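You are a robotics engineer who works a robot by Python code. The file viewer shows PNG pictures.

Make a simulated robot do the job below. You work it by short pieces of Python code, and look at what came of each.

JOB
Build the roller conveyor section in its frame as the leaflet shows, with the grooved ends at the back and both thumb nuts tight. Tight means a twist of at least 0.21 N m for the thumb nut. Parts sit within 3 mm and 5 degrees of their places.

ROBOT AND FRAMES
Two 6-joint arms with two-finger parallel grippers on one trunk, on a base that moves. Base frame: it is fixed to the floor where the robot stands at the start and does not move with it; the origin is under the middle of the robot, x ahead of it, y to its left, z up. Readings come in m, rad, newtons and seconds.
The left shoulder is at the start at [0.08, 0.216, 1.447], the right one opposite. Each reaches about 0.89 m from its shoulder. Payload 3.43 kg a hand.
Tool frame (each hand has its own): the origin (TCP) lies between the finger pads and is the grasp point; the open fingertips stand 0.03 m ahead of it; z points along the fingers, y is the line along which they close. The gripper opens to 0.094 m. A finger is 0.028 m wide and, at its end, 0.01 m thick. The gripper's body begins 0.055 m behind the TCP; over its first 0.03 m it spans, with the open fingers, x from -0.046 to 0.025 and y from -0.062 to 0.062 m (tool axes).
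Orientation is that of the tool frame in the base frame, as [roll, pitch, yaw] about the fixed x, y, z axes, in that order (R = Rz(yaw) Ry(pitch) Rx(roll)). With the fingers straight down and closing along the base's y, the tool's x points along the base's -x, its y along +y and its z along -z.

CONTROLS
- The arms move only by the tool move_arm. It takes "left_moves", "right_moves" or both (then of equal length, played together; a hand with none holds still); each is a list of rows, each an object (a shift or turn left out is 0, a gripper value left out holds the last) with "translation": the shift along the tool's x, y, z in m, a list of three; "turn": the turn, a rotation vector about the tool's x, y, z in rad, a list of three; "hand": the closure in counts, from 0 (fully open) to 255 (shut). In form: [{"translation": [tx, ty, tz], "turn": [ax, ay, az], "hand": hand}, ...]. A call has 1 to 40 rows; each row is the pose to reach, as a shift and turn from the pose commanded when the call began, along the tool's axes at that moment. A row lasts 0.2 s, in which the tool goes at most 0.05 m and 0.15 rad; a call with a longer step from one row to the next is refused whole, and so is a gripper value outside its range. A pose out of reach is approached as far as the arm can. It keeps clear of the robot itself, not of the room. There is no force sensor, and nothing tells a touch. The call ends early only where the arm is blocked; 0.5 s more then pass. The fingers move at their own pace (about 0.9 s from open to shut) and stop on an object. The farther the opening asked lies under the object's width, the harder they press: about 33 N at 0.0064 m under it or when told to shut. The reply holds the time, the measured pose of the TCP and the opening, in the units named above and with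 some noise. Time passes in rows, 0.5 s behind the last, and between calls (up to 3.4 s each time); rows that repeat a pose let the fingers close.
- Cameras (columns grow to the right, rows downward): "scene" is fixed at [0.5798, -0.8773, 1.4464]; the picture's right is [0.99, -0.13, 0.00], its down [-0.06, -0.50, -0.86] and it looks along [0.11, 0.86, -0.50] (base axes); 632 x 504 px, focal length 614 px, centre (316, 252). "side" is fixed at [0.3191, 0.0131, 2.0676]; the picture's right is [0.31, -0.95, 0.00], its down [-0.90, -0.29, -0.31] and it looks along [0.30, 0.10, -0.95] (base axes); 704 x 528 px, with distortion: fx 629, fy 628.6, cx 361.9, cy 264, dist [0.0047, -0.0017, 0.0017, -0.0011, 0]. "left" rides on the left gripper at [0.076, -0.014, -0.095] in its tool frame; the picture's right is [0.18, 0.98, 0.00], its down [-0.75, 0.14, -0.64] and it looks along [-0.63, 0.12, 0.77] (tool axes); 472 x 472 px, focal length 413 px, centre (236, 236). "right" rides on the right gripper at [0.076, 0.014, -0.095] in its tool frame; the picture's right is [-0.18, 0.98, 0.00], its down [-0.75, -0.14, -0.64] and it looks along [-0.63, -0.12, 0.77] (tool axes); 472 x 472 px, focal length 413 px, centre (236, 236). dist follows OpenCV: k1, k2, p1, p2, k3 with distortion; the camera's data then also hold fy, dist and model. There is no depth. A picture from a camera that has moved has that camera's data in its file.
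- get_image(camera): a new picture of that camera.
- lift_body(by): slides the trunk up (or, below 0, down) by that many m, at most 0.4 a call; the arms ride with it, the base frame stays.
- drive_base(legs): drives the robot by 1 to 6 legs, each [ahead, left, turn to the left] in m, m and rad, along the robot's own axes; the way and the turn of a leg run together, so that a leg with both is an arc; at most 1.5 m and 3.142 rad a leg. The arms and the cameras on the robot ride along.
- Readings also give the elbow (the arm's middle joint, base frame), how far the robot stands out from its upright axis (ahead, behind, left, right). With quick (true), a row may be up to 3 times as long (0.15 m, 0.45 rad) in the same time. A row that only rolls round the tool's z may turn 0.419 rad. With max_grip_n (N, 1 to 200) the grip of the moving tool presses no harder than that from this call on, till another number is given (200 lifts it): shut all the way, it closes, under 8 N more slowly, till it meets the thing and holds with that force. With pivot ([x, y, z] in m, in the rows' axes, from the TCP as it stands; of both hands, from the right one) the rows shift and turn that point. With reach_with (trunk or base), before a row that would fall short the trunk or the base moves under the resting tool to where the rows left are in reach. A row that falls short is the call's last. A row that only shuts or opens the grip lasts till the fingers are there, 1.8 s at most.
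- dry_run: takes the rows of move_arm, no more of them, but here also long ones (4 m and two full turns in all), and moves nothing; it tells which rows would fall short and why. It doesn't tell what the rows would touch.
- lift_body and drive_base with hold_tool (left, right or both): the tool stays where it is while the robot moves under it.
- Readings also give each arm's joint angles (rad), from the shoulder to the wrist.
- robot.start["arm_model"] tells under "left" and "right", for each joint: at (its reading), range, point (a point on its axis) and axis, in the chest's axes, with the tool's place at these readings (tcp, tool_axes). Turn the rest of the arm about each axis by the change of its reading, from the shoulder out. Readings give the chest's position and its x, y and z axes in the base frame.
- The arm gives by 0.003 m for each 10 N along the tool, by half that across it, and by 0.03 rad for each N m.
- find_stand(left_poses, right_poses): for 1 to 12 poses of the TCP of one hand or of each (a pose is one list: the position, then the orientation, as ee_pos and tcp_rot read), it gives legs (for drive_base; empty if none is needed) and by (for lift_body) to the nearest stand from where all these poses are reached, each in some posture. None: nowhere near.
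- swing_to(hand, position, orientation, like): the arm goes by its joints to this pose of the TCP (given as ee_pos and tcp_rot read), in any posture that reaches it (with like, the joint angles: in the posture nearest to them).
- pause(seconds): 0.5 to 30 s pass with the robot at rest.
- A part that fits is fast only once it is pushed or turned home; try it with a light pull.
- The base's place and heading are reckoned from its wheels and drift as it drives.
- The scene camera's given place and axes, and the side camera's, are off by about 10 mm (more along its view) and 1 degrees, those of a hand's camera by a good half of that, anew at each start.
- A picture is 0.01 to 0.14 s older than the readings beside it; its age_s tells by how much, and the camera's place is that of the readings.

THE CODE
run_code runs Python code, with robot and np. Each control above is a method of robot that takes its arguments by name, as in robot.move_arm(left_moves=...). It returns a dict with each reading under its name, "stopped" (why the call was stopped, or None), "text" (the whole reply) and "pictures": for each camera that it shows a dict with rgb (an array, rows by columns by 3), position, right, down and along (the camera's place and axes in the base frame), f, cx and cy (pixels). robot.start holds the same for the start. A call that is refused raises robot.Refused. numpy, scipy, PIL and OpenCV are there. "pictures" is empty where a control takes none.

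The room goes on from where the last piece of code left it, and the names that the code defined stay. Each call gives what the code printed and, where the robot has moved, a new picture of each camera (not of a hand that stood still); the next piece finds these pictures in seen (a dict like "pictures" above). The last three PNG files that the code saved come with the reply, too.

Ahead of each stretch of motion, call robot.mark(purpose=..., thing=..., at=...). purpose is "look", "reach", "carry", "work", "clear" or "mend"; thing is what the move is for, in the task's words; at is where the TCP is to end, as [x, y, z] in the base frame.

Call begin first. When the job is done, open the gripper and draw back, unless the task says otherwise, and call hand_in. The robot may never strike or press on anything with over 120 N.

Request:
begin()

```text
The code runs in /workdir/runs/start0.
time_s: 0.0
left_ee_pos: [0.3632, 0.644, 0.9978]
left_tcp_rot: [3.141, -0.001, -3.141]
left_finger_gap: 0.0943
left_joint angles: [0.988, 0.48, 0.0, 1.4, 0.0, -1.88, -0.988]
left_elbow: [0.1883, 0.387, 1.1439]
right_ee_pos: [0.5281, -0.4665, 1.0001]
right_tcp_rot: [-3.141, -0.001, 3.141]
right_finger_gap: 0.094
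right_joint angles: [0.511, 0.48, 0.0, 1.403, 0.0, -1.883, -0.511]
right_elbow: [0.2546, -0.3153, 1.1434]
trunk travel left (down, up): [-0.778, 0.062]
robot x, y, heading: [0.002, -0.0038, -0.0]
stands out: [0.58, 0.332, 0.707, 0.529]
chest position: [0.0003, 0.0008, 1.4458]
chest axes: [[1.0, 0.0, -0.0002], [0.0, 1.0, 0.0], [0.0002, 0.0, 1.0]]
at 0 s; pictures: scene, right, left, side
```

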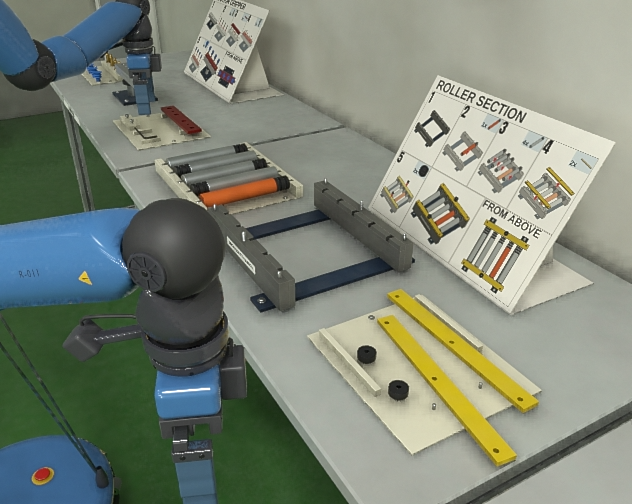

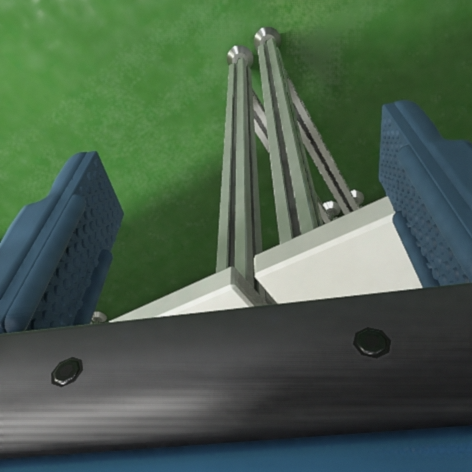

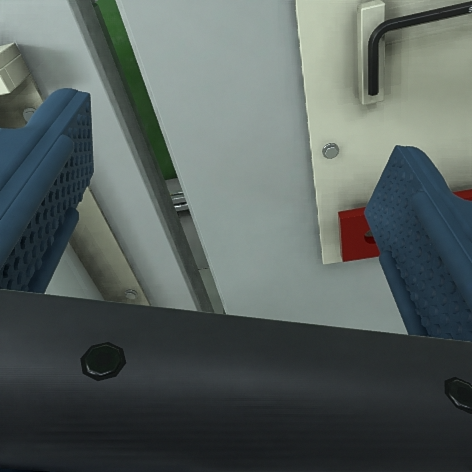

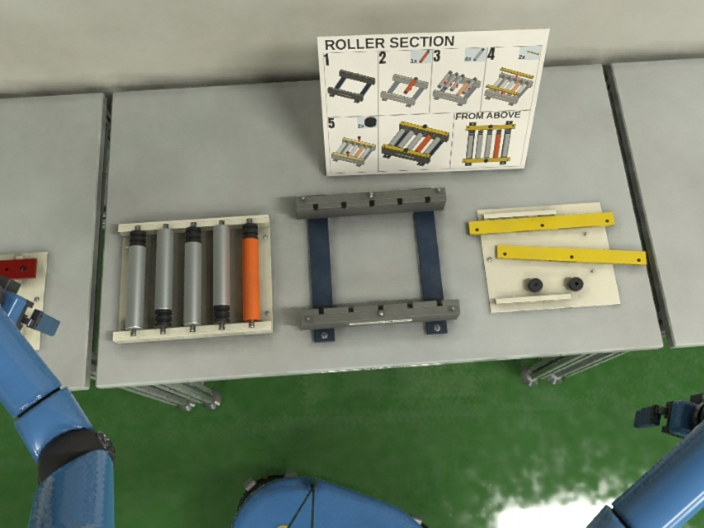

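```python
from PIL import Image
import cv2, os
print(robot.start.keys())
P=robot.start['pictures']
for k,v in P.items():
    print(k,{a:(b if a!='rgb' else b.shape) for a,b in v.items()})
print(robot.start['arm_model'])
def crop(img,box,s,name):
    im=Image.fromarray(img).crop(box); im=im.resize((int(im.width*s),int(im.height*s)),Image.BICUBIC); im.save(name)
crop(P['side']['rgb'],(310,20,560,185),5,'a.png')
crop(P['scene']['rgb'],(360,65,625,320),4.5,'b.png')
crop(P['side']['rgb'],(100,170,470,360),4,'c.png')
print(os.getcwd(), os.listdir('.'))
```

```text
dict_keys(['stopped', 'text', 'time_s', 'left_ee_pos', 'left_tcp_rot', 'left_finger_gap', 'left_joint angles', 'left_elbow', 'right_ee_pos', 'right_tcp_rot', 'right_finger_gap', 'right_joint angles', 'right_elbow', 'trunk travel left (down, up)', 'robot x, y, heading', 'stands out', 'chest position', 'chest axes', 'pictures', 'arm_model'])
scene {'position': array([ 0.5798, -0.8773,  1.4464]), 'right': array([ 0.9921, -0.1256,  0.    ]), 'down': array([-0.0631, -0.4986, -0.8645]), 'along': array([ 0.1086,  0.8577, -0.5026]), 'f': 613.7, 'cx': 316.0, 'cy': 252.0, 'age_s': 0.104, 'rgb': (504, 632, 3)}
right {'position': array([ 0.4526, -0.4527,  1.0936]), 'right': array([ 0.1827,  0.9832, -0.001 ]), 'down': array([ 0.7538, -0.1394,  0.6421]), 'along': array([ 0.6312, -0.1181, -0.7666]), 'f': 413.4, 'cx': 236.0, 'cy': 236.0, 'age_s': 0.023, 'rgb': (472, 472, 3)}
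left {'position': array([0.2873, 0.6313, 1.0926]), 'right': array([-0.183 ,  0.9831,  0.0018]), 'down': array([0.7536, 0.1391, 0.6424]), 'along': array([ 0.6313,  0.1189, -0.7664]), 'f': 413.4, 'cx': 236.0, 'cy': 236.0, 'age_s': 0.053, 'rgb': (472, 472, 3)}
side {'position': array([0.3191, 0.0131, 2.0676]), 'right': array([ 0.31  , -0.9507,  0.    ]), 'down': array([-0.9034, -0.2946, -0.3115]), 'along': array([ 0.2961,  0.0966, -0.9503]), 'f': 629.0, 'cx': 361.9, 'cy': 264.0, 'fy': 628.6, 'dist': array([ 0.0047, -0.0017,  0.0017, -0.0011,  0.    ]), 'model': 'radial', 'age_s': 0.064, 'rgb': (528, 704, 3)}
{'left': {'at': [0.98786, 0.47962, 0.0, 1.39958, 0.0, -1.8792, -0.98786], 'range': [[-1.8675, 1.8675], [-1.15192, 2.16421], [0.0, 0.0], [0.03491, 2.56563], [-2.86234, 2.86234], [-2.00713, 2.00713], [-3.00197, 3.00197]], 'point': [[0.0797, 0.2156, 0.1021], [0.0797, 0.2156, 0.0002], [0.1073, 0.2575, -0.0962], [0.1899, 0.3826, -0.3042], [0.2494, 0.4728, -0.3086], [0.3626, 0.6446, -0.243], [0.3627, 0.6446, -0.313]], 'axis': [[-0.0002, 0.0, 1.0], [0.8348, -0.5505, 0.0002], [0.0, 0.0, 0.0], [0.8348, -0.5505, 0.0002], [-0.5245, -0.7954, -0.3037], [0.8348, -0.5505, 0.0001], [-0.0002, -0.0001, 1.0]], 'slides': [False, False, False, False, False, False, False], 'tcp': [0.3627, 0.6446, -0.448], 'tool_axes': [[-1.0, 0.0, -0.0002], [0.0, 1.0, 0.0001], [0.0002, 0.0001, -1.0]]}, 'right': {'at': [0.51225, 0.48049, 0.0, 1.40307, -0.00017, -1.88356, -0.51225], 'range': [[-1.8675, 1.8675], [-1.15192, 2.16421], [0.0, 0.0], [0.03491, 2.56563], [-2.86234, 2.86234], [-2.00713, 2.00713], [-3.00197, 3.00197]], 'point': [[0.0797, -0.2157, 0.1021], [0.0797, -0.2157, 0.0002], [0.1235, -0.2403, -0.0962], [0.2544, -0.3139, -0.304], [0.3486, -0.3668, -0.308], [0.5277, -0.4675, -0.2415], [0.5277, -0.4675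, -0.3115]], 'axis': [[0.0002, 0.0, -1.0], [-0.4901, -0.8717, -0.0001], [0.0, 0.0, 0.0], [-0.4901, -0.8717, -0.0001], [0.8293, -0.4663, 0.3079], [-0.4901, -0.8717, -0.0001], [0.0002, 0.0, -1.0]], 'slides': [False, False, False, False, False, False, False], 'tcp': [0.5277, -0.4675, -0.4465], 'tool_axes': [[-1.0, 0.0, -0.0002], [0.0, 1.0, 0.0], [0.0002, 0.0, -1.0]]}}
/workdir/runs/start0 ['now.json', '.link', '.new', 'a.png', '.mark', 'c.png', '.shown', 'printed.txt', 'pics', 'b.png']
at 0 s; pictures: a.png, b.png, c.png
```

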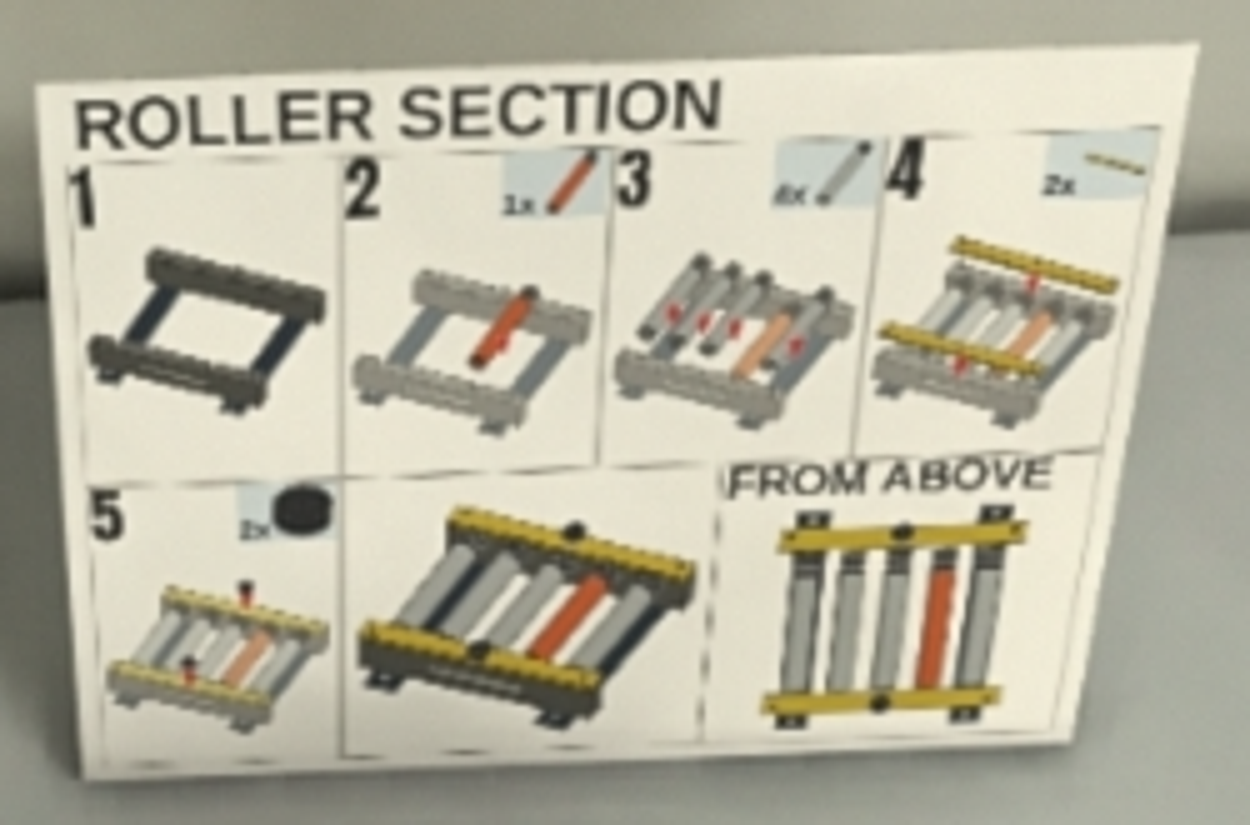

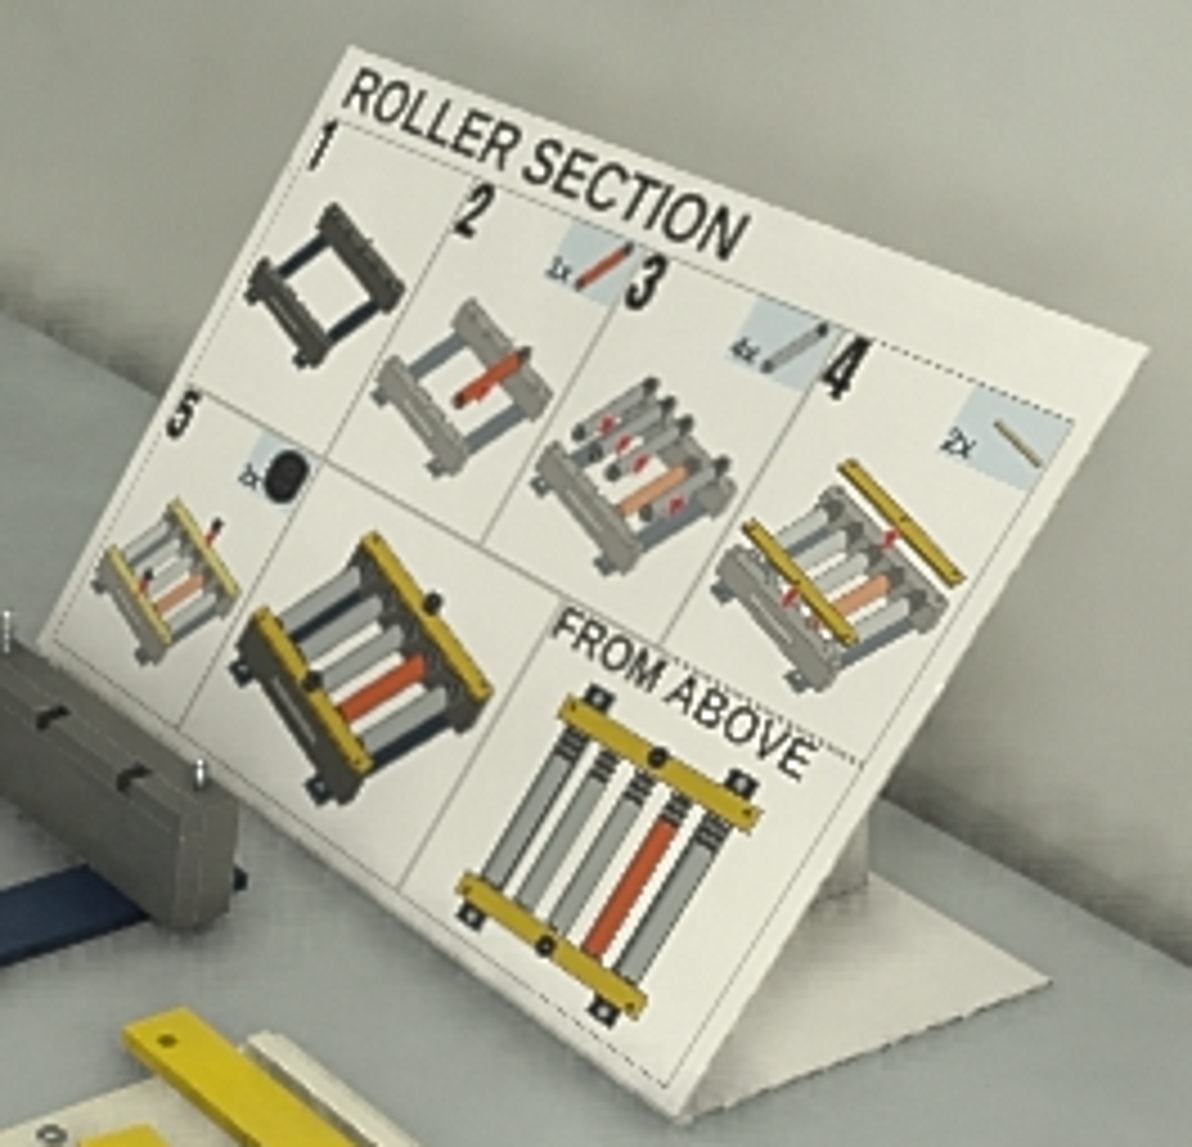

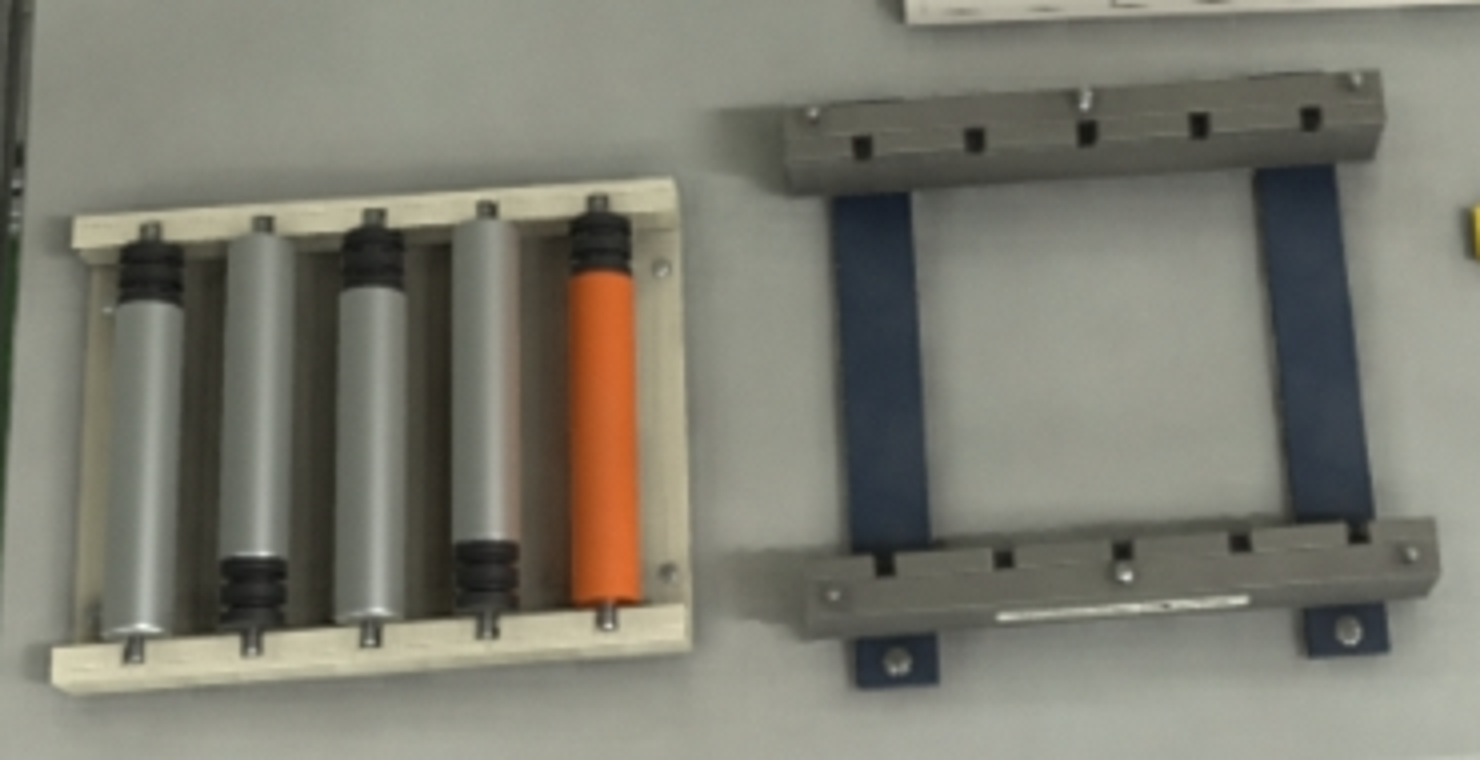

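```python
def avg(cam,n):
    L=[]
    for i in range(n):
        r=robot.get_image(camera=cam); L.append(r['pictures'][cam])
    d=dict(L[-1]); d['rgb']=np.clip(np.mean([l['rgb'].astype(float) for l in L],0)+.5,0,255).astype(np.uint8)
    return d,r
S0,r=avg('side',6); C0,r=avg('scene',6)
print(r['text'])
crop(S0['rgb'],(455,185,665,325),7,'a.png')
crop(C0['rgb'],(295,275,555,480),5.5,'b.png')
crop(C0['rgb'],(145,130,425,320),5.5,'c.png')
```

```text
taken
at 0 s; pictures: a.png, b.png, c.png
```

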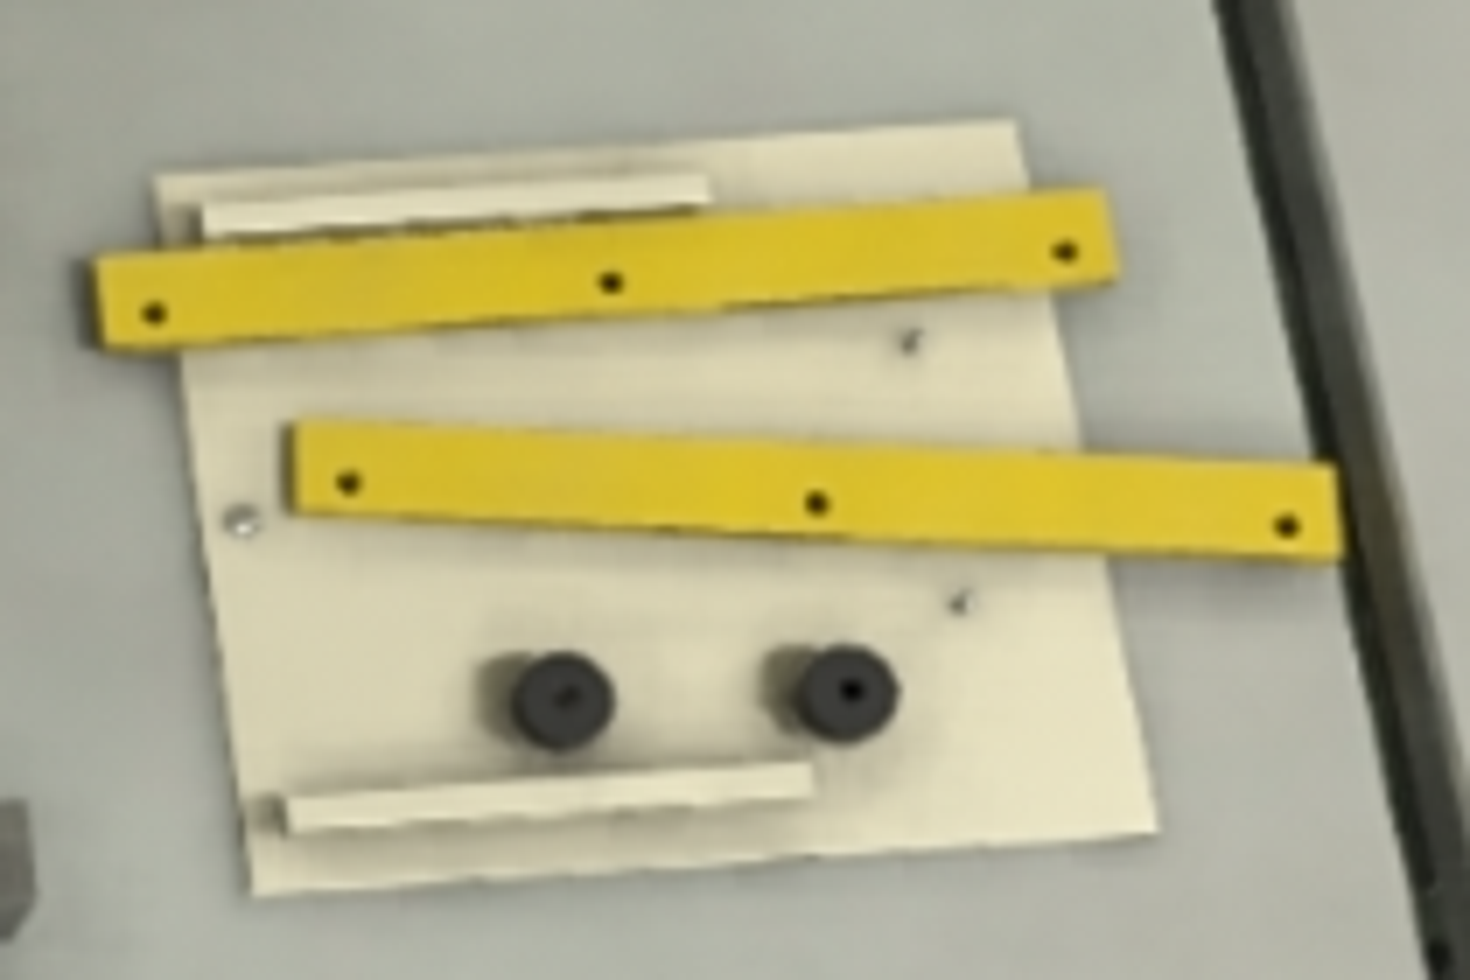

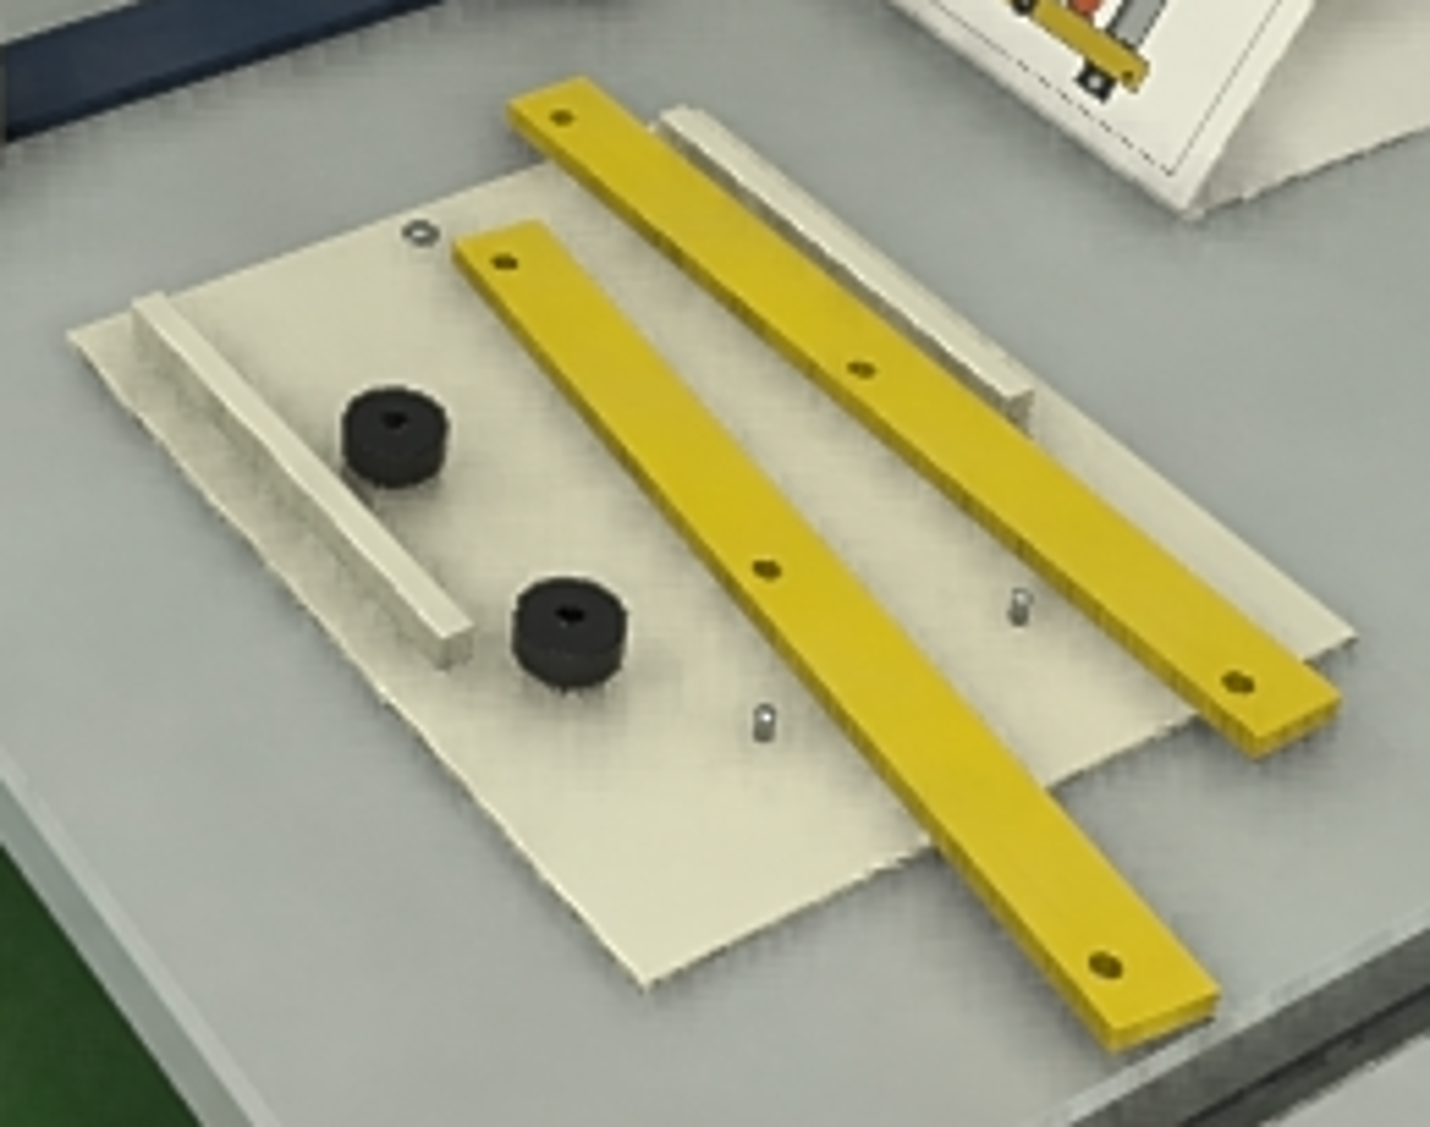

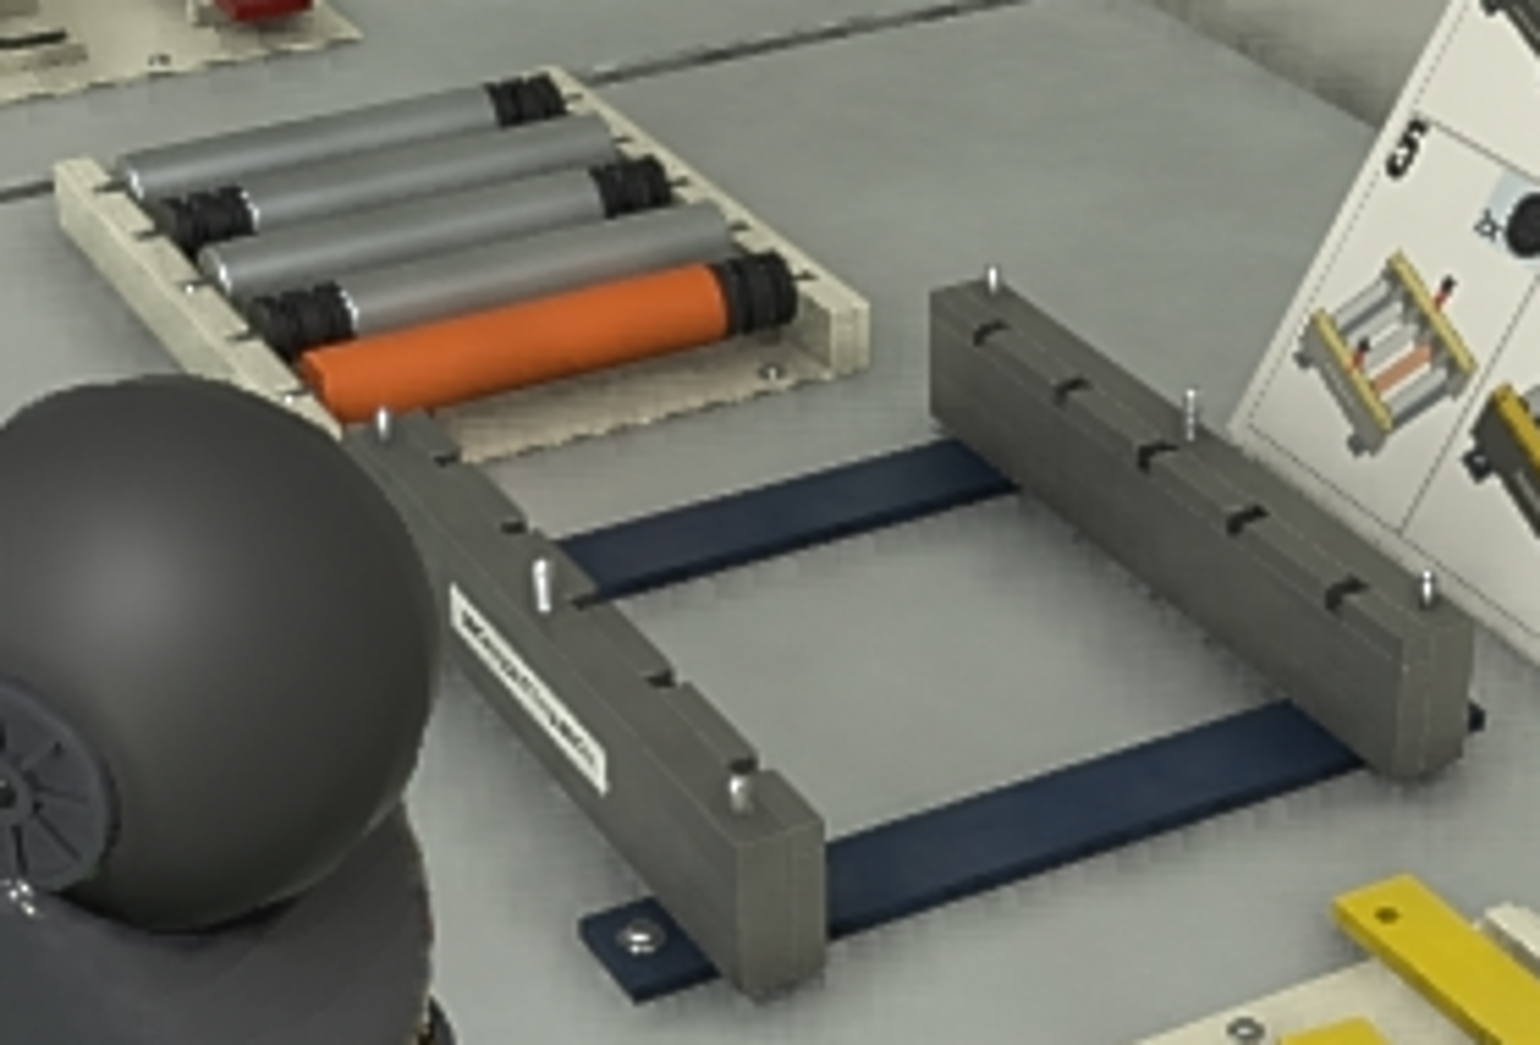

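```python
from scipy.spatial.transform import Rotation as Rot
from scipy.optimize import least_squares
np.set_printoptions(precision=4,suppress=True,linewidth=160)
def camR(c): 
    M=np.array([c['right'],c['down'],c['along']],float); U,_,Vt=np.linalg.svd(M); return U@Vt
def proj(c,X):
    X=np.atleast_2d(X); Y=(X-np.array(c['position']))@camR(c).T
    x=Y[:,0]/Y[:,2]; y=Y[:,1]/Y[:,2]
    if 'dist' in c:
        k1,k2,p1,p2,k3=c['dist']; r2=x*x+y*y; rad=1+k1*r2+k2*r2*r2+k3*r2**3
        x,y=x*rad+2*p1*x*y+p2*(r2+2*x*x), y*rad+p1*(r2+2*y*y)+2*p2*x*y
    return np.c_[c['f']*x+c['cx'], c.get('fy',c['f'])*y+c['cy']]
def ray(c,uv):
    x=(uv[0]-c['cx'])/c['f']; y=(uv[1]-c['cy'])/c.get('fy',c['f'])
    if 'dist' in c:
        k1,k2,p1,p2,k3=c['dist']; x0,y0=x,y
        for i in range(6):
            r2=x*x+y*y; rad=1+k1*r2+k2*r2*r2+k3*r2**3
            x=(x0-(2*p1*x*y+p2*(r2+2*x*x)))/rad; y=(y0-(p1*(r2+2*y*y)+2*p2*x*y))/rad
    d=camR(c).T@np.array([x,y,1.]); return np.array(c['position'],float),d/np.linalg.norm(d)
def onz(c,uv,z):
    o,d=ray(c,uv); return o+d*(z-o[2])/d[2]
def tri(obs):
    A=np.zeros((3,3)); b=np.zeros(3); rs=[]
    for c,uv in obs:
        o,d=ray(c,uv); M=np.eye(3)-np.outer(d,d); A+=M; b+=M@o; rs.append((o,M))
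    X=np.linalg.solve(A,b); return X,[float(np.linalg.norm(M@(X-o))) for o,M in rs]
sA=lambda x,y:(100+x/4,170+y/4); sB=lambda x,y:(455+x/7,185+y/7)
cA=lambda x,y:(145+x/5.5,130+y/5.5); cB=lambda x,y:(295+x/5.5,275+y/5.5)
F={'pBL':(sA(813,112),cA(993,270)),'pBC':(sA(1086,95),cA(1191,392)),'pBR':(sA(1357,78),cA(1428,575)),
'pFL':(sA(833,594),cA(384,410)),'pFC':(sA(1125,573),cA(541,564)),'pFR':(sA(1411,553),cA(740,778)),
'scrFR':(sA(1349,629),cA(640,935)),
'b1L':(sB(154,313),cB(561,117)),'b1C':(sB(611,282),cB(861,369)),'b1R':(sB(1065,251),cB(1238,683)),
'b2L':(sB(348,483),cB(505,262)),'b2C':(sB(817,503),cB(766,569)),'b2R':(sB(1287,526),cB(1105,965)),
'n1':(sB(567,696),cB(395,419)),'n2':(sB(852,690),cB(571,613)),
'tFL':(sB(252,895),cB(67,335)),'tFR':(sB(1159,831),cB(647,987)),'tBR':(sB(1016,121),cB(1357,635)),'tscr':(sB(242,520),cB(421,233)),
'rackBR':(sA(675,180),cA(868,303)),'rackscr':(sA(661,268),cA(771,371)),'rackFL':(sA(52,680),cA(54,165)),
'oB':(sA(597,200),cA(808,274)),'oF':(sA(607,622),cA(285,400)),
'leafTL':((310+37/5,20+84/5),(360+349/4.5,65+46/4.5)),'leafTR':((310+1199/5,20+44/5),(360+1150/4.5,65+347/4.5)),'leafBR':((310+1073/5,20+743/5),(360+680/4.5,65+1120/4.5)),}
for k,(a,b) in F.items():
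    X,e=tri([(S0,a),(C0,b)]); print(k,X,np.round(e,4))
src=np.float32([[360+349/4.5,65+46/4.5],[360+1150/4.5,65+347/4.5],[360+680/4.5,65+1120/4.5],[360+36/4.5,65+640/4.5]])-.5
H=cv2.getPerspectiveTransform(src,np.float32([[0,0],[1500,0],[1500,1100],[0,1100]]))
Image.fromarray(cv2.warpPerspective(C0['rgb'],H,(1500,1100),flags=cv2.INTER_CUBIC)).save('a.png')
```

```text
pBL [0.7532 0.2765 0.9453] [0.0082 0.0082]
pBC [0.8029 0.1532 0.9496] [0.0065 0.0065]
pBR [0.8561 0.0311 0.9407] [0.007 0.007]
pFL [0.5304 0.1864 0.9435] [0.0089 0.0089]
pFC [0.5807 0.0628 0.9462] [0.0085 0.0085]
pFR [ 0.6332 -0.0591  0.9384] [0.0078 0.0078]
scrFR [ 0.6038 -0.045   0.8775] [0.009 0.009]
b1L [ 0.8235 -0.065   0.8793] [0.0072 0.0072]
b1C [ 0.8758 -0.1885  0.8763] [0.0068 0.0068]
b1R [ 0.9287 -0.3126  0.8731] [0.0061 0.0061]
b2L [ 0.7912 -0.1312  0.8775] [0.0071 0.0071]
b2C [ 0.8283 -0.2603  0.8744] [0.007 0.007]
b2R [ 0.8655 -0.3901  0.8713] [0.0063 0.0063]
n1 [ 0.7454 -0.2039  0.8851] [0.0076 0.0076]
n2 [ 0.7731 -0.2794  0.8835] [0.007 0.007]
tFL [ 0.6674 -0.137   0.8684] [0.0078 0.0078]
tFR [ 0.7678 -0.3756  0.8622] [0.0068 0.0068]
tBR [ 0.9694 -0.2927  0.8654] [0.006 0.006]
tscr [ 0.7731 -0.1059  0.871 ] [0.0074 0.0074]
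rackBR [0.7125 0.3382 0.9068] [0.0081 0.0081]
rackscr [0.6739 0.3349 0.8812] [0.0087 0.0087]
rackFL [0.3844 0.5223 0.9083] [0.0112 0.0112]
oB [0.6914 0.3715 0.9057] [0.0076 0.0076]
oF [0.4907 0.289  0.9015] [0.0111 0.0111]
leafTL [0.9782 0.3122 1.1403] [0.0053 0.0053]
leafTR [ 1.1314 -0.0729  1.1323] [0.0032 0.0032]
leafBR [ 0.994  -0.1251  0.8707] [0.0054 0.0054]
at 0 s; pictures: a.png
```

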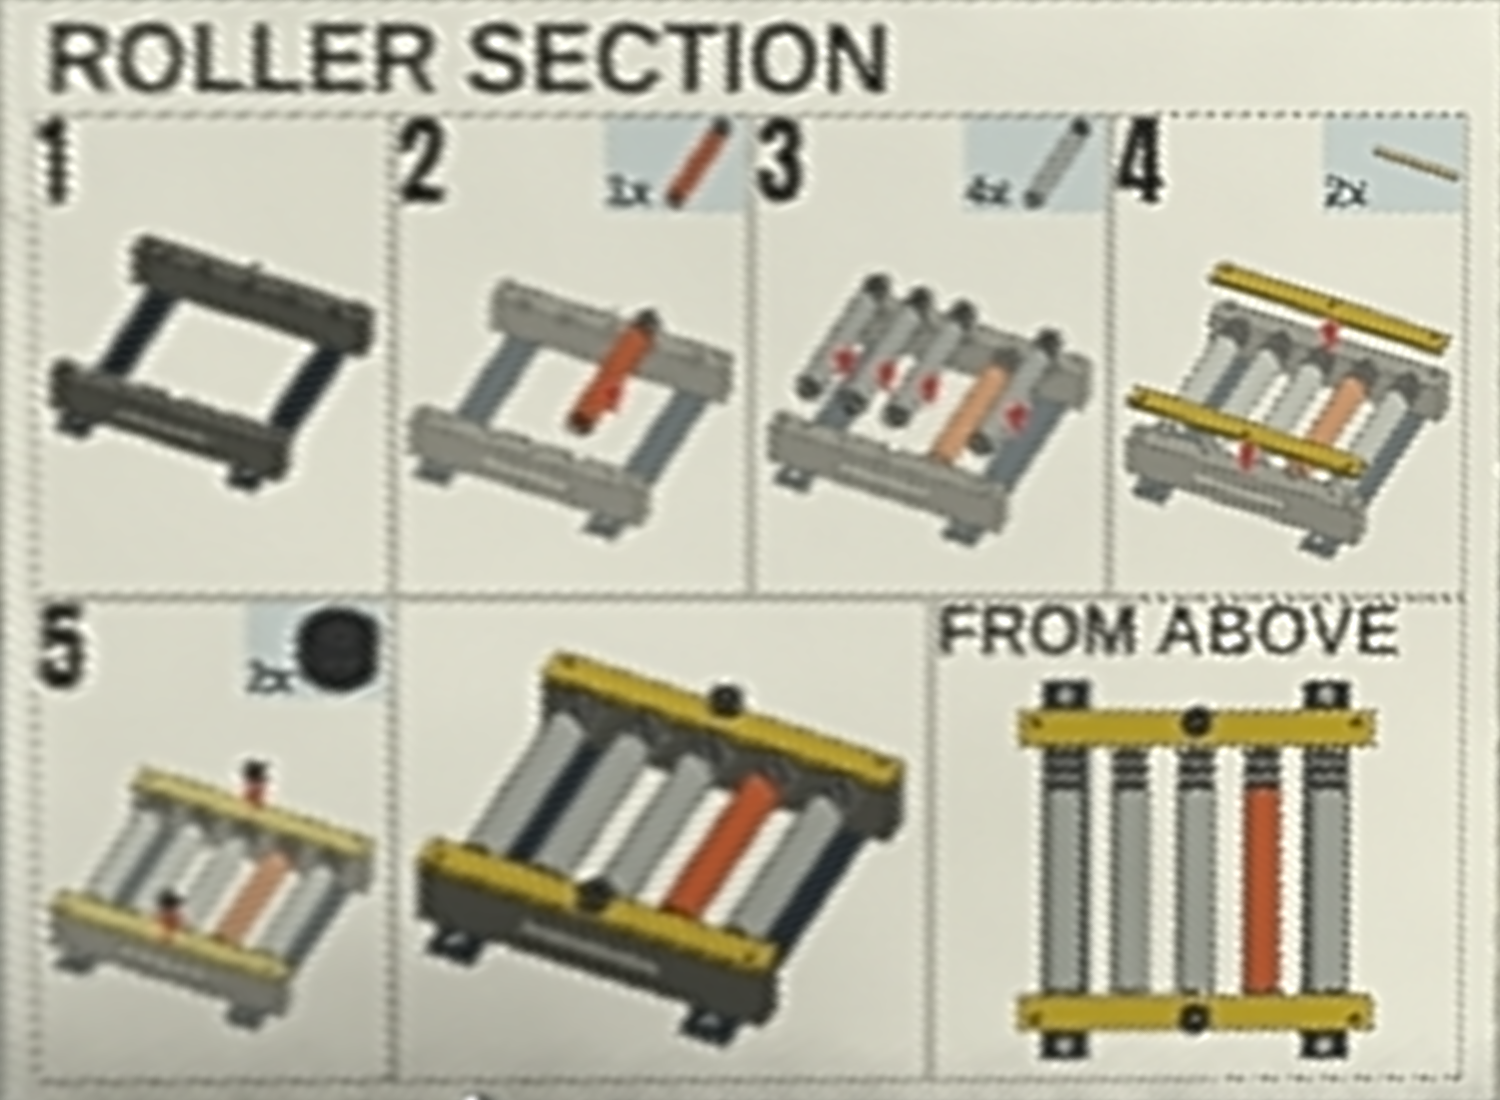

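```python
# rough bundle of the two fixed cameras with priors
def adj(c,p):
    d=dict(c); M=camR(c)@Rot.from_rotvec(p[3:6]).as_matrix().T
    d['position']=np.array(c['position'])+p[:3]; d['right'],d['down'],d['along']=M; return d
keys=list(F); X0=np.array([tri([(S0,F[k][0]),(C0,F[k][1])])[0] for k in keys])
groups=[['pBL','pBR','pFL','pFR'],['pBC','pFC'],['b1L','b1C','b1R','b2L','b2C','b2R'],['tFL','tFR','tBR'],['leafTL','leafTR'],['n1','n2']]
def res(p):
    s=adj(S0,p[:6]); c=adj(C0,p[6:12]); X=p[12:].reshape(-1,3); r=[]
    r+=list(((proj(s,X)-np.array([F[k][0] for k in keys]))/.5).ravel()); r+=list(((proj(c,X)-np.array([F[k][1] for k in keys]))/.5).ravel())
    r+=list(p[:12]/np.array(([.007]*3+[.011]*3)*2))
    for g in groups:
        z=X[[keys.index(k) for k in g],2]; r+=list((z-z.mean())/.0003)
    return np.array(r)
o=least_squares(res,np.r_[np.zeros(12),X0.ravel()],loss='soft_l1'); print(o.x[:12],o.cost)
S1=adj(S0,o.x[:6]); C1=adj(C0,o.x[6:12]); W=dict(zip(keys,o.x[12:].reshape(-1,3)))
ctr=np.mean([W[k] for k in ['pBL','pBR','pFL','pFR']],0); v=W['pBL']+W['pFL']-W['pBR']-W['pFR']; th=np.arctan2(-v[0],v[1]); print(ctr,np.degrees(th))
Rz=lambda a:Rot.from_euler('z',a).as_matrix()
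toT=lambda X:(np.array(X)-[ctr[0],ctr[1],0])@Rz(th)
for k in keys: print(k,W[k],toT(W[k]))
zt=W['tFL'][2]-.003
for uv in [(98,387),(663,347),(113,92),(603,64)]: print('table',toT(onz(S1,uv,zt)))
print('robot',toT([0,0,0]))
for z in (.1,.2,.3): print('base',[onz(S1,uv,z) for uv in [(283,475),(240,495),(340,487),(410,517)]])
crop(C0['rgb'],(0,0,300,170),5,'a.png'); crop(S0['rgb'],(0,340,704,528),2,'b.png')
```

```text
[-0.0031 -0.0024  0.0022 -0.0053  0.0065 -0.0012  0.0031  0.0024 -0.0022 -0.0121  0.0006 -0.0081] 6.243920520907036
[0.6961 0.1021 0.9264] 22.08513833817958
pBL [0.7581 0.2721 0.9264] [0.1214 0.1343 0.9264]
pBC [0.8072 0.1466 0.9322] [ 0.1197 -0.0005  0.9322]
pBR [0.8591 0.022  0.9264] [ 0.1209 -0.1354  0.9264]
pFL [0.5327 0.1819 0.9264] [-0.1214  0.1355  0.9264]
pFC [0.5826 0.0557 0.9322] [-0.1225 -0.0003  0.9322]
pFR [ 0.6345 -0.0679  0.9265] [-0.1209 -0.1343  0.9265]
scrFR [ 0.6047 -0.0537  0.8653] [-0.1432 -0.11    0.8653]
b1L [ 0.825  -0.0753  0.8671] [ 0.0528 -0.2128  0.8671]
b1C [ 0.8759 -0.2002  0.8671] [ 0.053  -0.3477  0.8671]
b1R [ 0.9272 -0.325   0.8671] [ 0.0536 -0.4827  0.8671]
b2L [ 0.792  -0.142   0.8671] [-0.0029 -0.2622  0.8671]
b2C [ 0.8276 -0.2721  0.8671] [-0.0188 -0.3961  0.8671]
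b2R [ 0.8632 -0.4023  0.8671] [-0.0348 -0.5302  0.8671]
n1 [ 0.7453 -0.2149  0.8767] [-0.0736 -0.3123  0.8767]
n2 [ 0.7724 -0.2909  0.8767] [-0.0771 -0.3928  0.8767]
tFL [ 0.6679 -0.147   0.8582] [-0.1198 -0.2202  0.8582]
tFR [ 0.766  -0.3874  0.8582] [-0.1193 -0.4799  0.8582]
tBR [ 0.9682 -0.3051  0.8582] [ 0.0991 -0.4796  0.8582]
tscr [ 0.774  -0.1164  0.86  ] [-0.0099 -0.2318  0.86  ]
rackBR [0.7175 0.3355 0.8857] [0.1076 0.2083 0.8857]
rackscr [0.6783 0.3322 0.8602] [0.0701 0.2199 0.8602]
rackFL [0.3865 0.5265 0.8842] [-0.1272  0.5097  0.8842]
oB [0.6963 0.3697 0.884 ] [0.1009 0.2479 0.884 ]
oF [0.4932 0.2867 0.882 ] [-0.1186  0.2473  0.882 ]
leafTL [0.987  0.3093 1.1203] [0.3475 0.0827 1.1203]
leafTR [ 1.1346 -0.0833  1.1203] [ 0.3366 -0.3366  1.1203]
leafBR [ 0.9954 -0.1367  0.8597] [ 0.1876 -0.3338  0.8597]
table [-0.2094  0.5445  0.8552]
table [-0.2103 -0.5463  0.8552]
table [0.4384 0.548  0.8552]
table [ 0.4359 -0.5514  0.8552]
robot [-0.6834  0.1671  0.    ]
base [array([0.2192, 0.2184, 0.1   ]), array([0.1284, 0.3191, 0.1   ]), array([0.2395, 0.0471, 0.1   ]), array([ 0.2245, -0.1729,  0.1   ])]
base [array([0.2241, 0.2079, 0.2   ]), array([0.1379, 0.3035, 0.2   ]), array([0.2434, 0.0452, 0.2   ]), array([ 0.2291, -0.1635,  0.2   ])]
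base [array([0.2291, 0.1973, 0.3   ]), array([0.1474, 0.2878, 0.3   ]), array([0.2473, 0.0434, 0.3   ]), array([ 0.2338, -0.1542,  0.3   ])]
at 0 s; pictures: a.png, b.png
```

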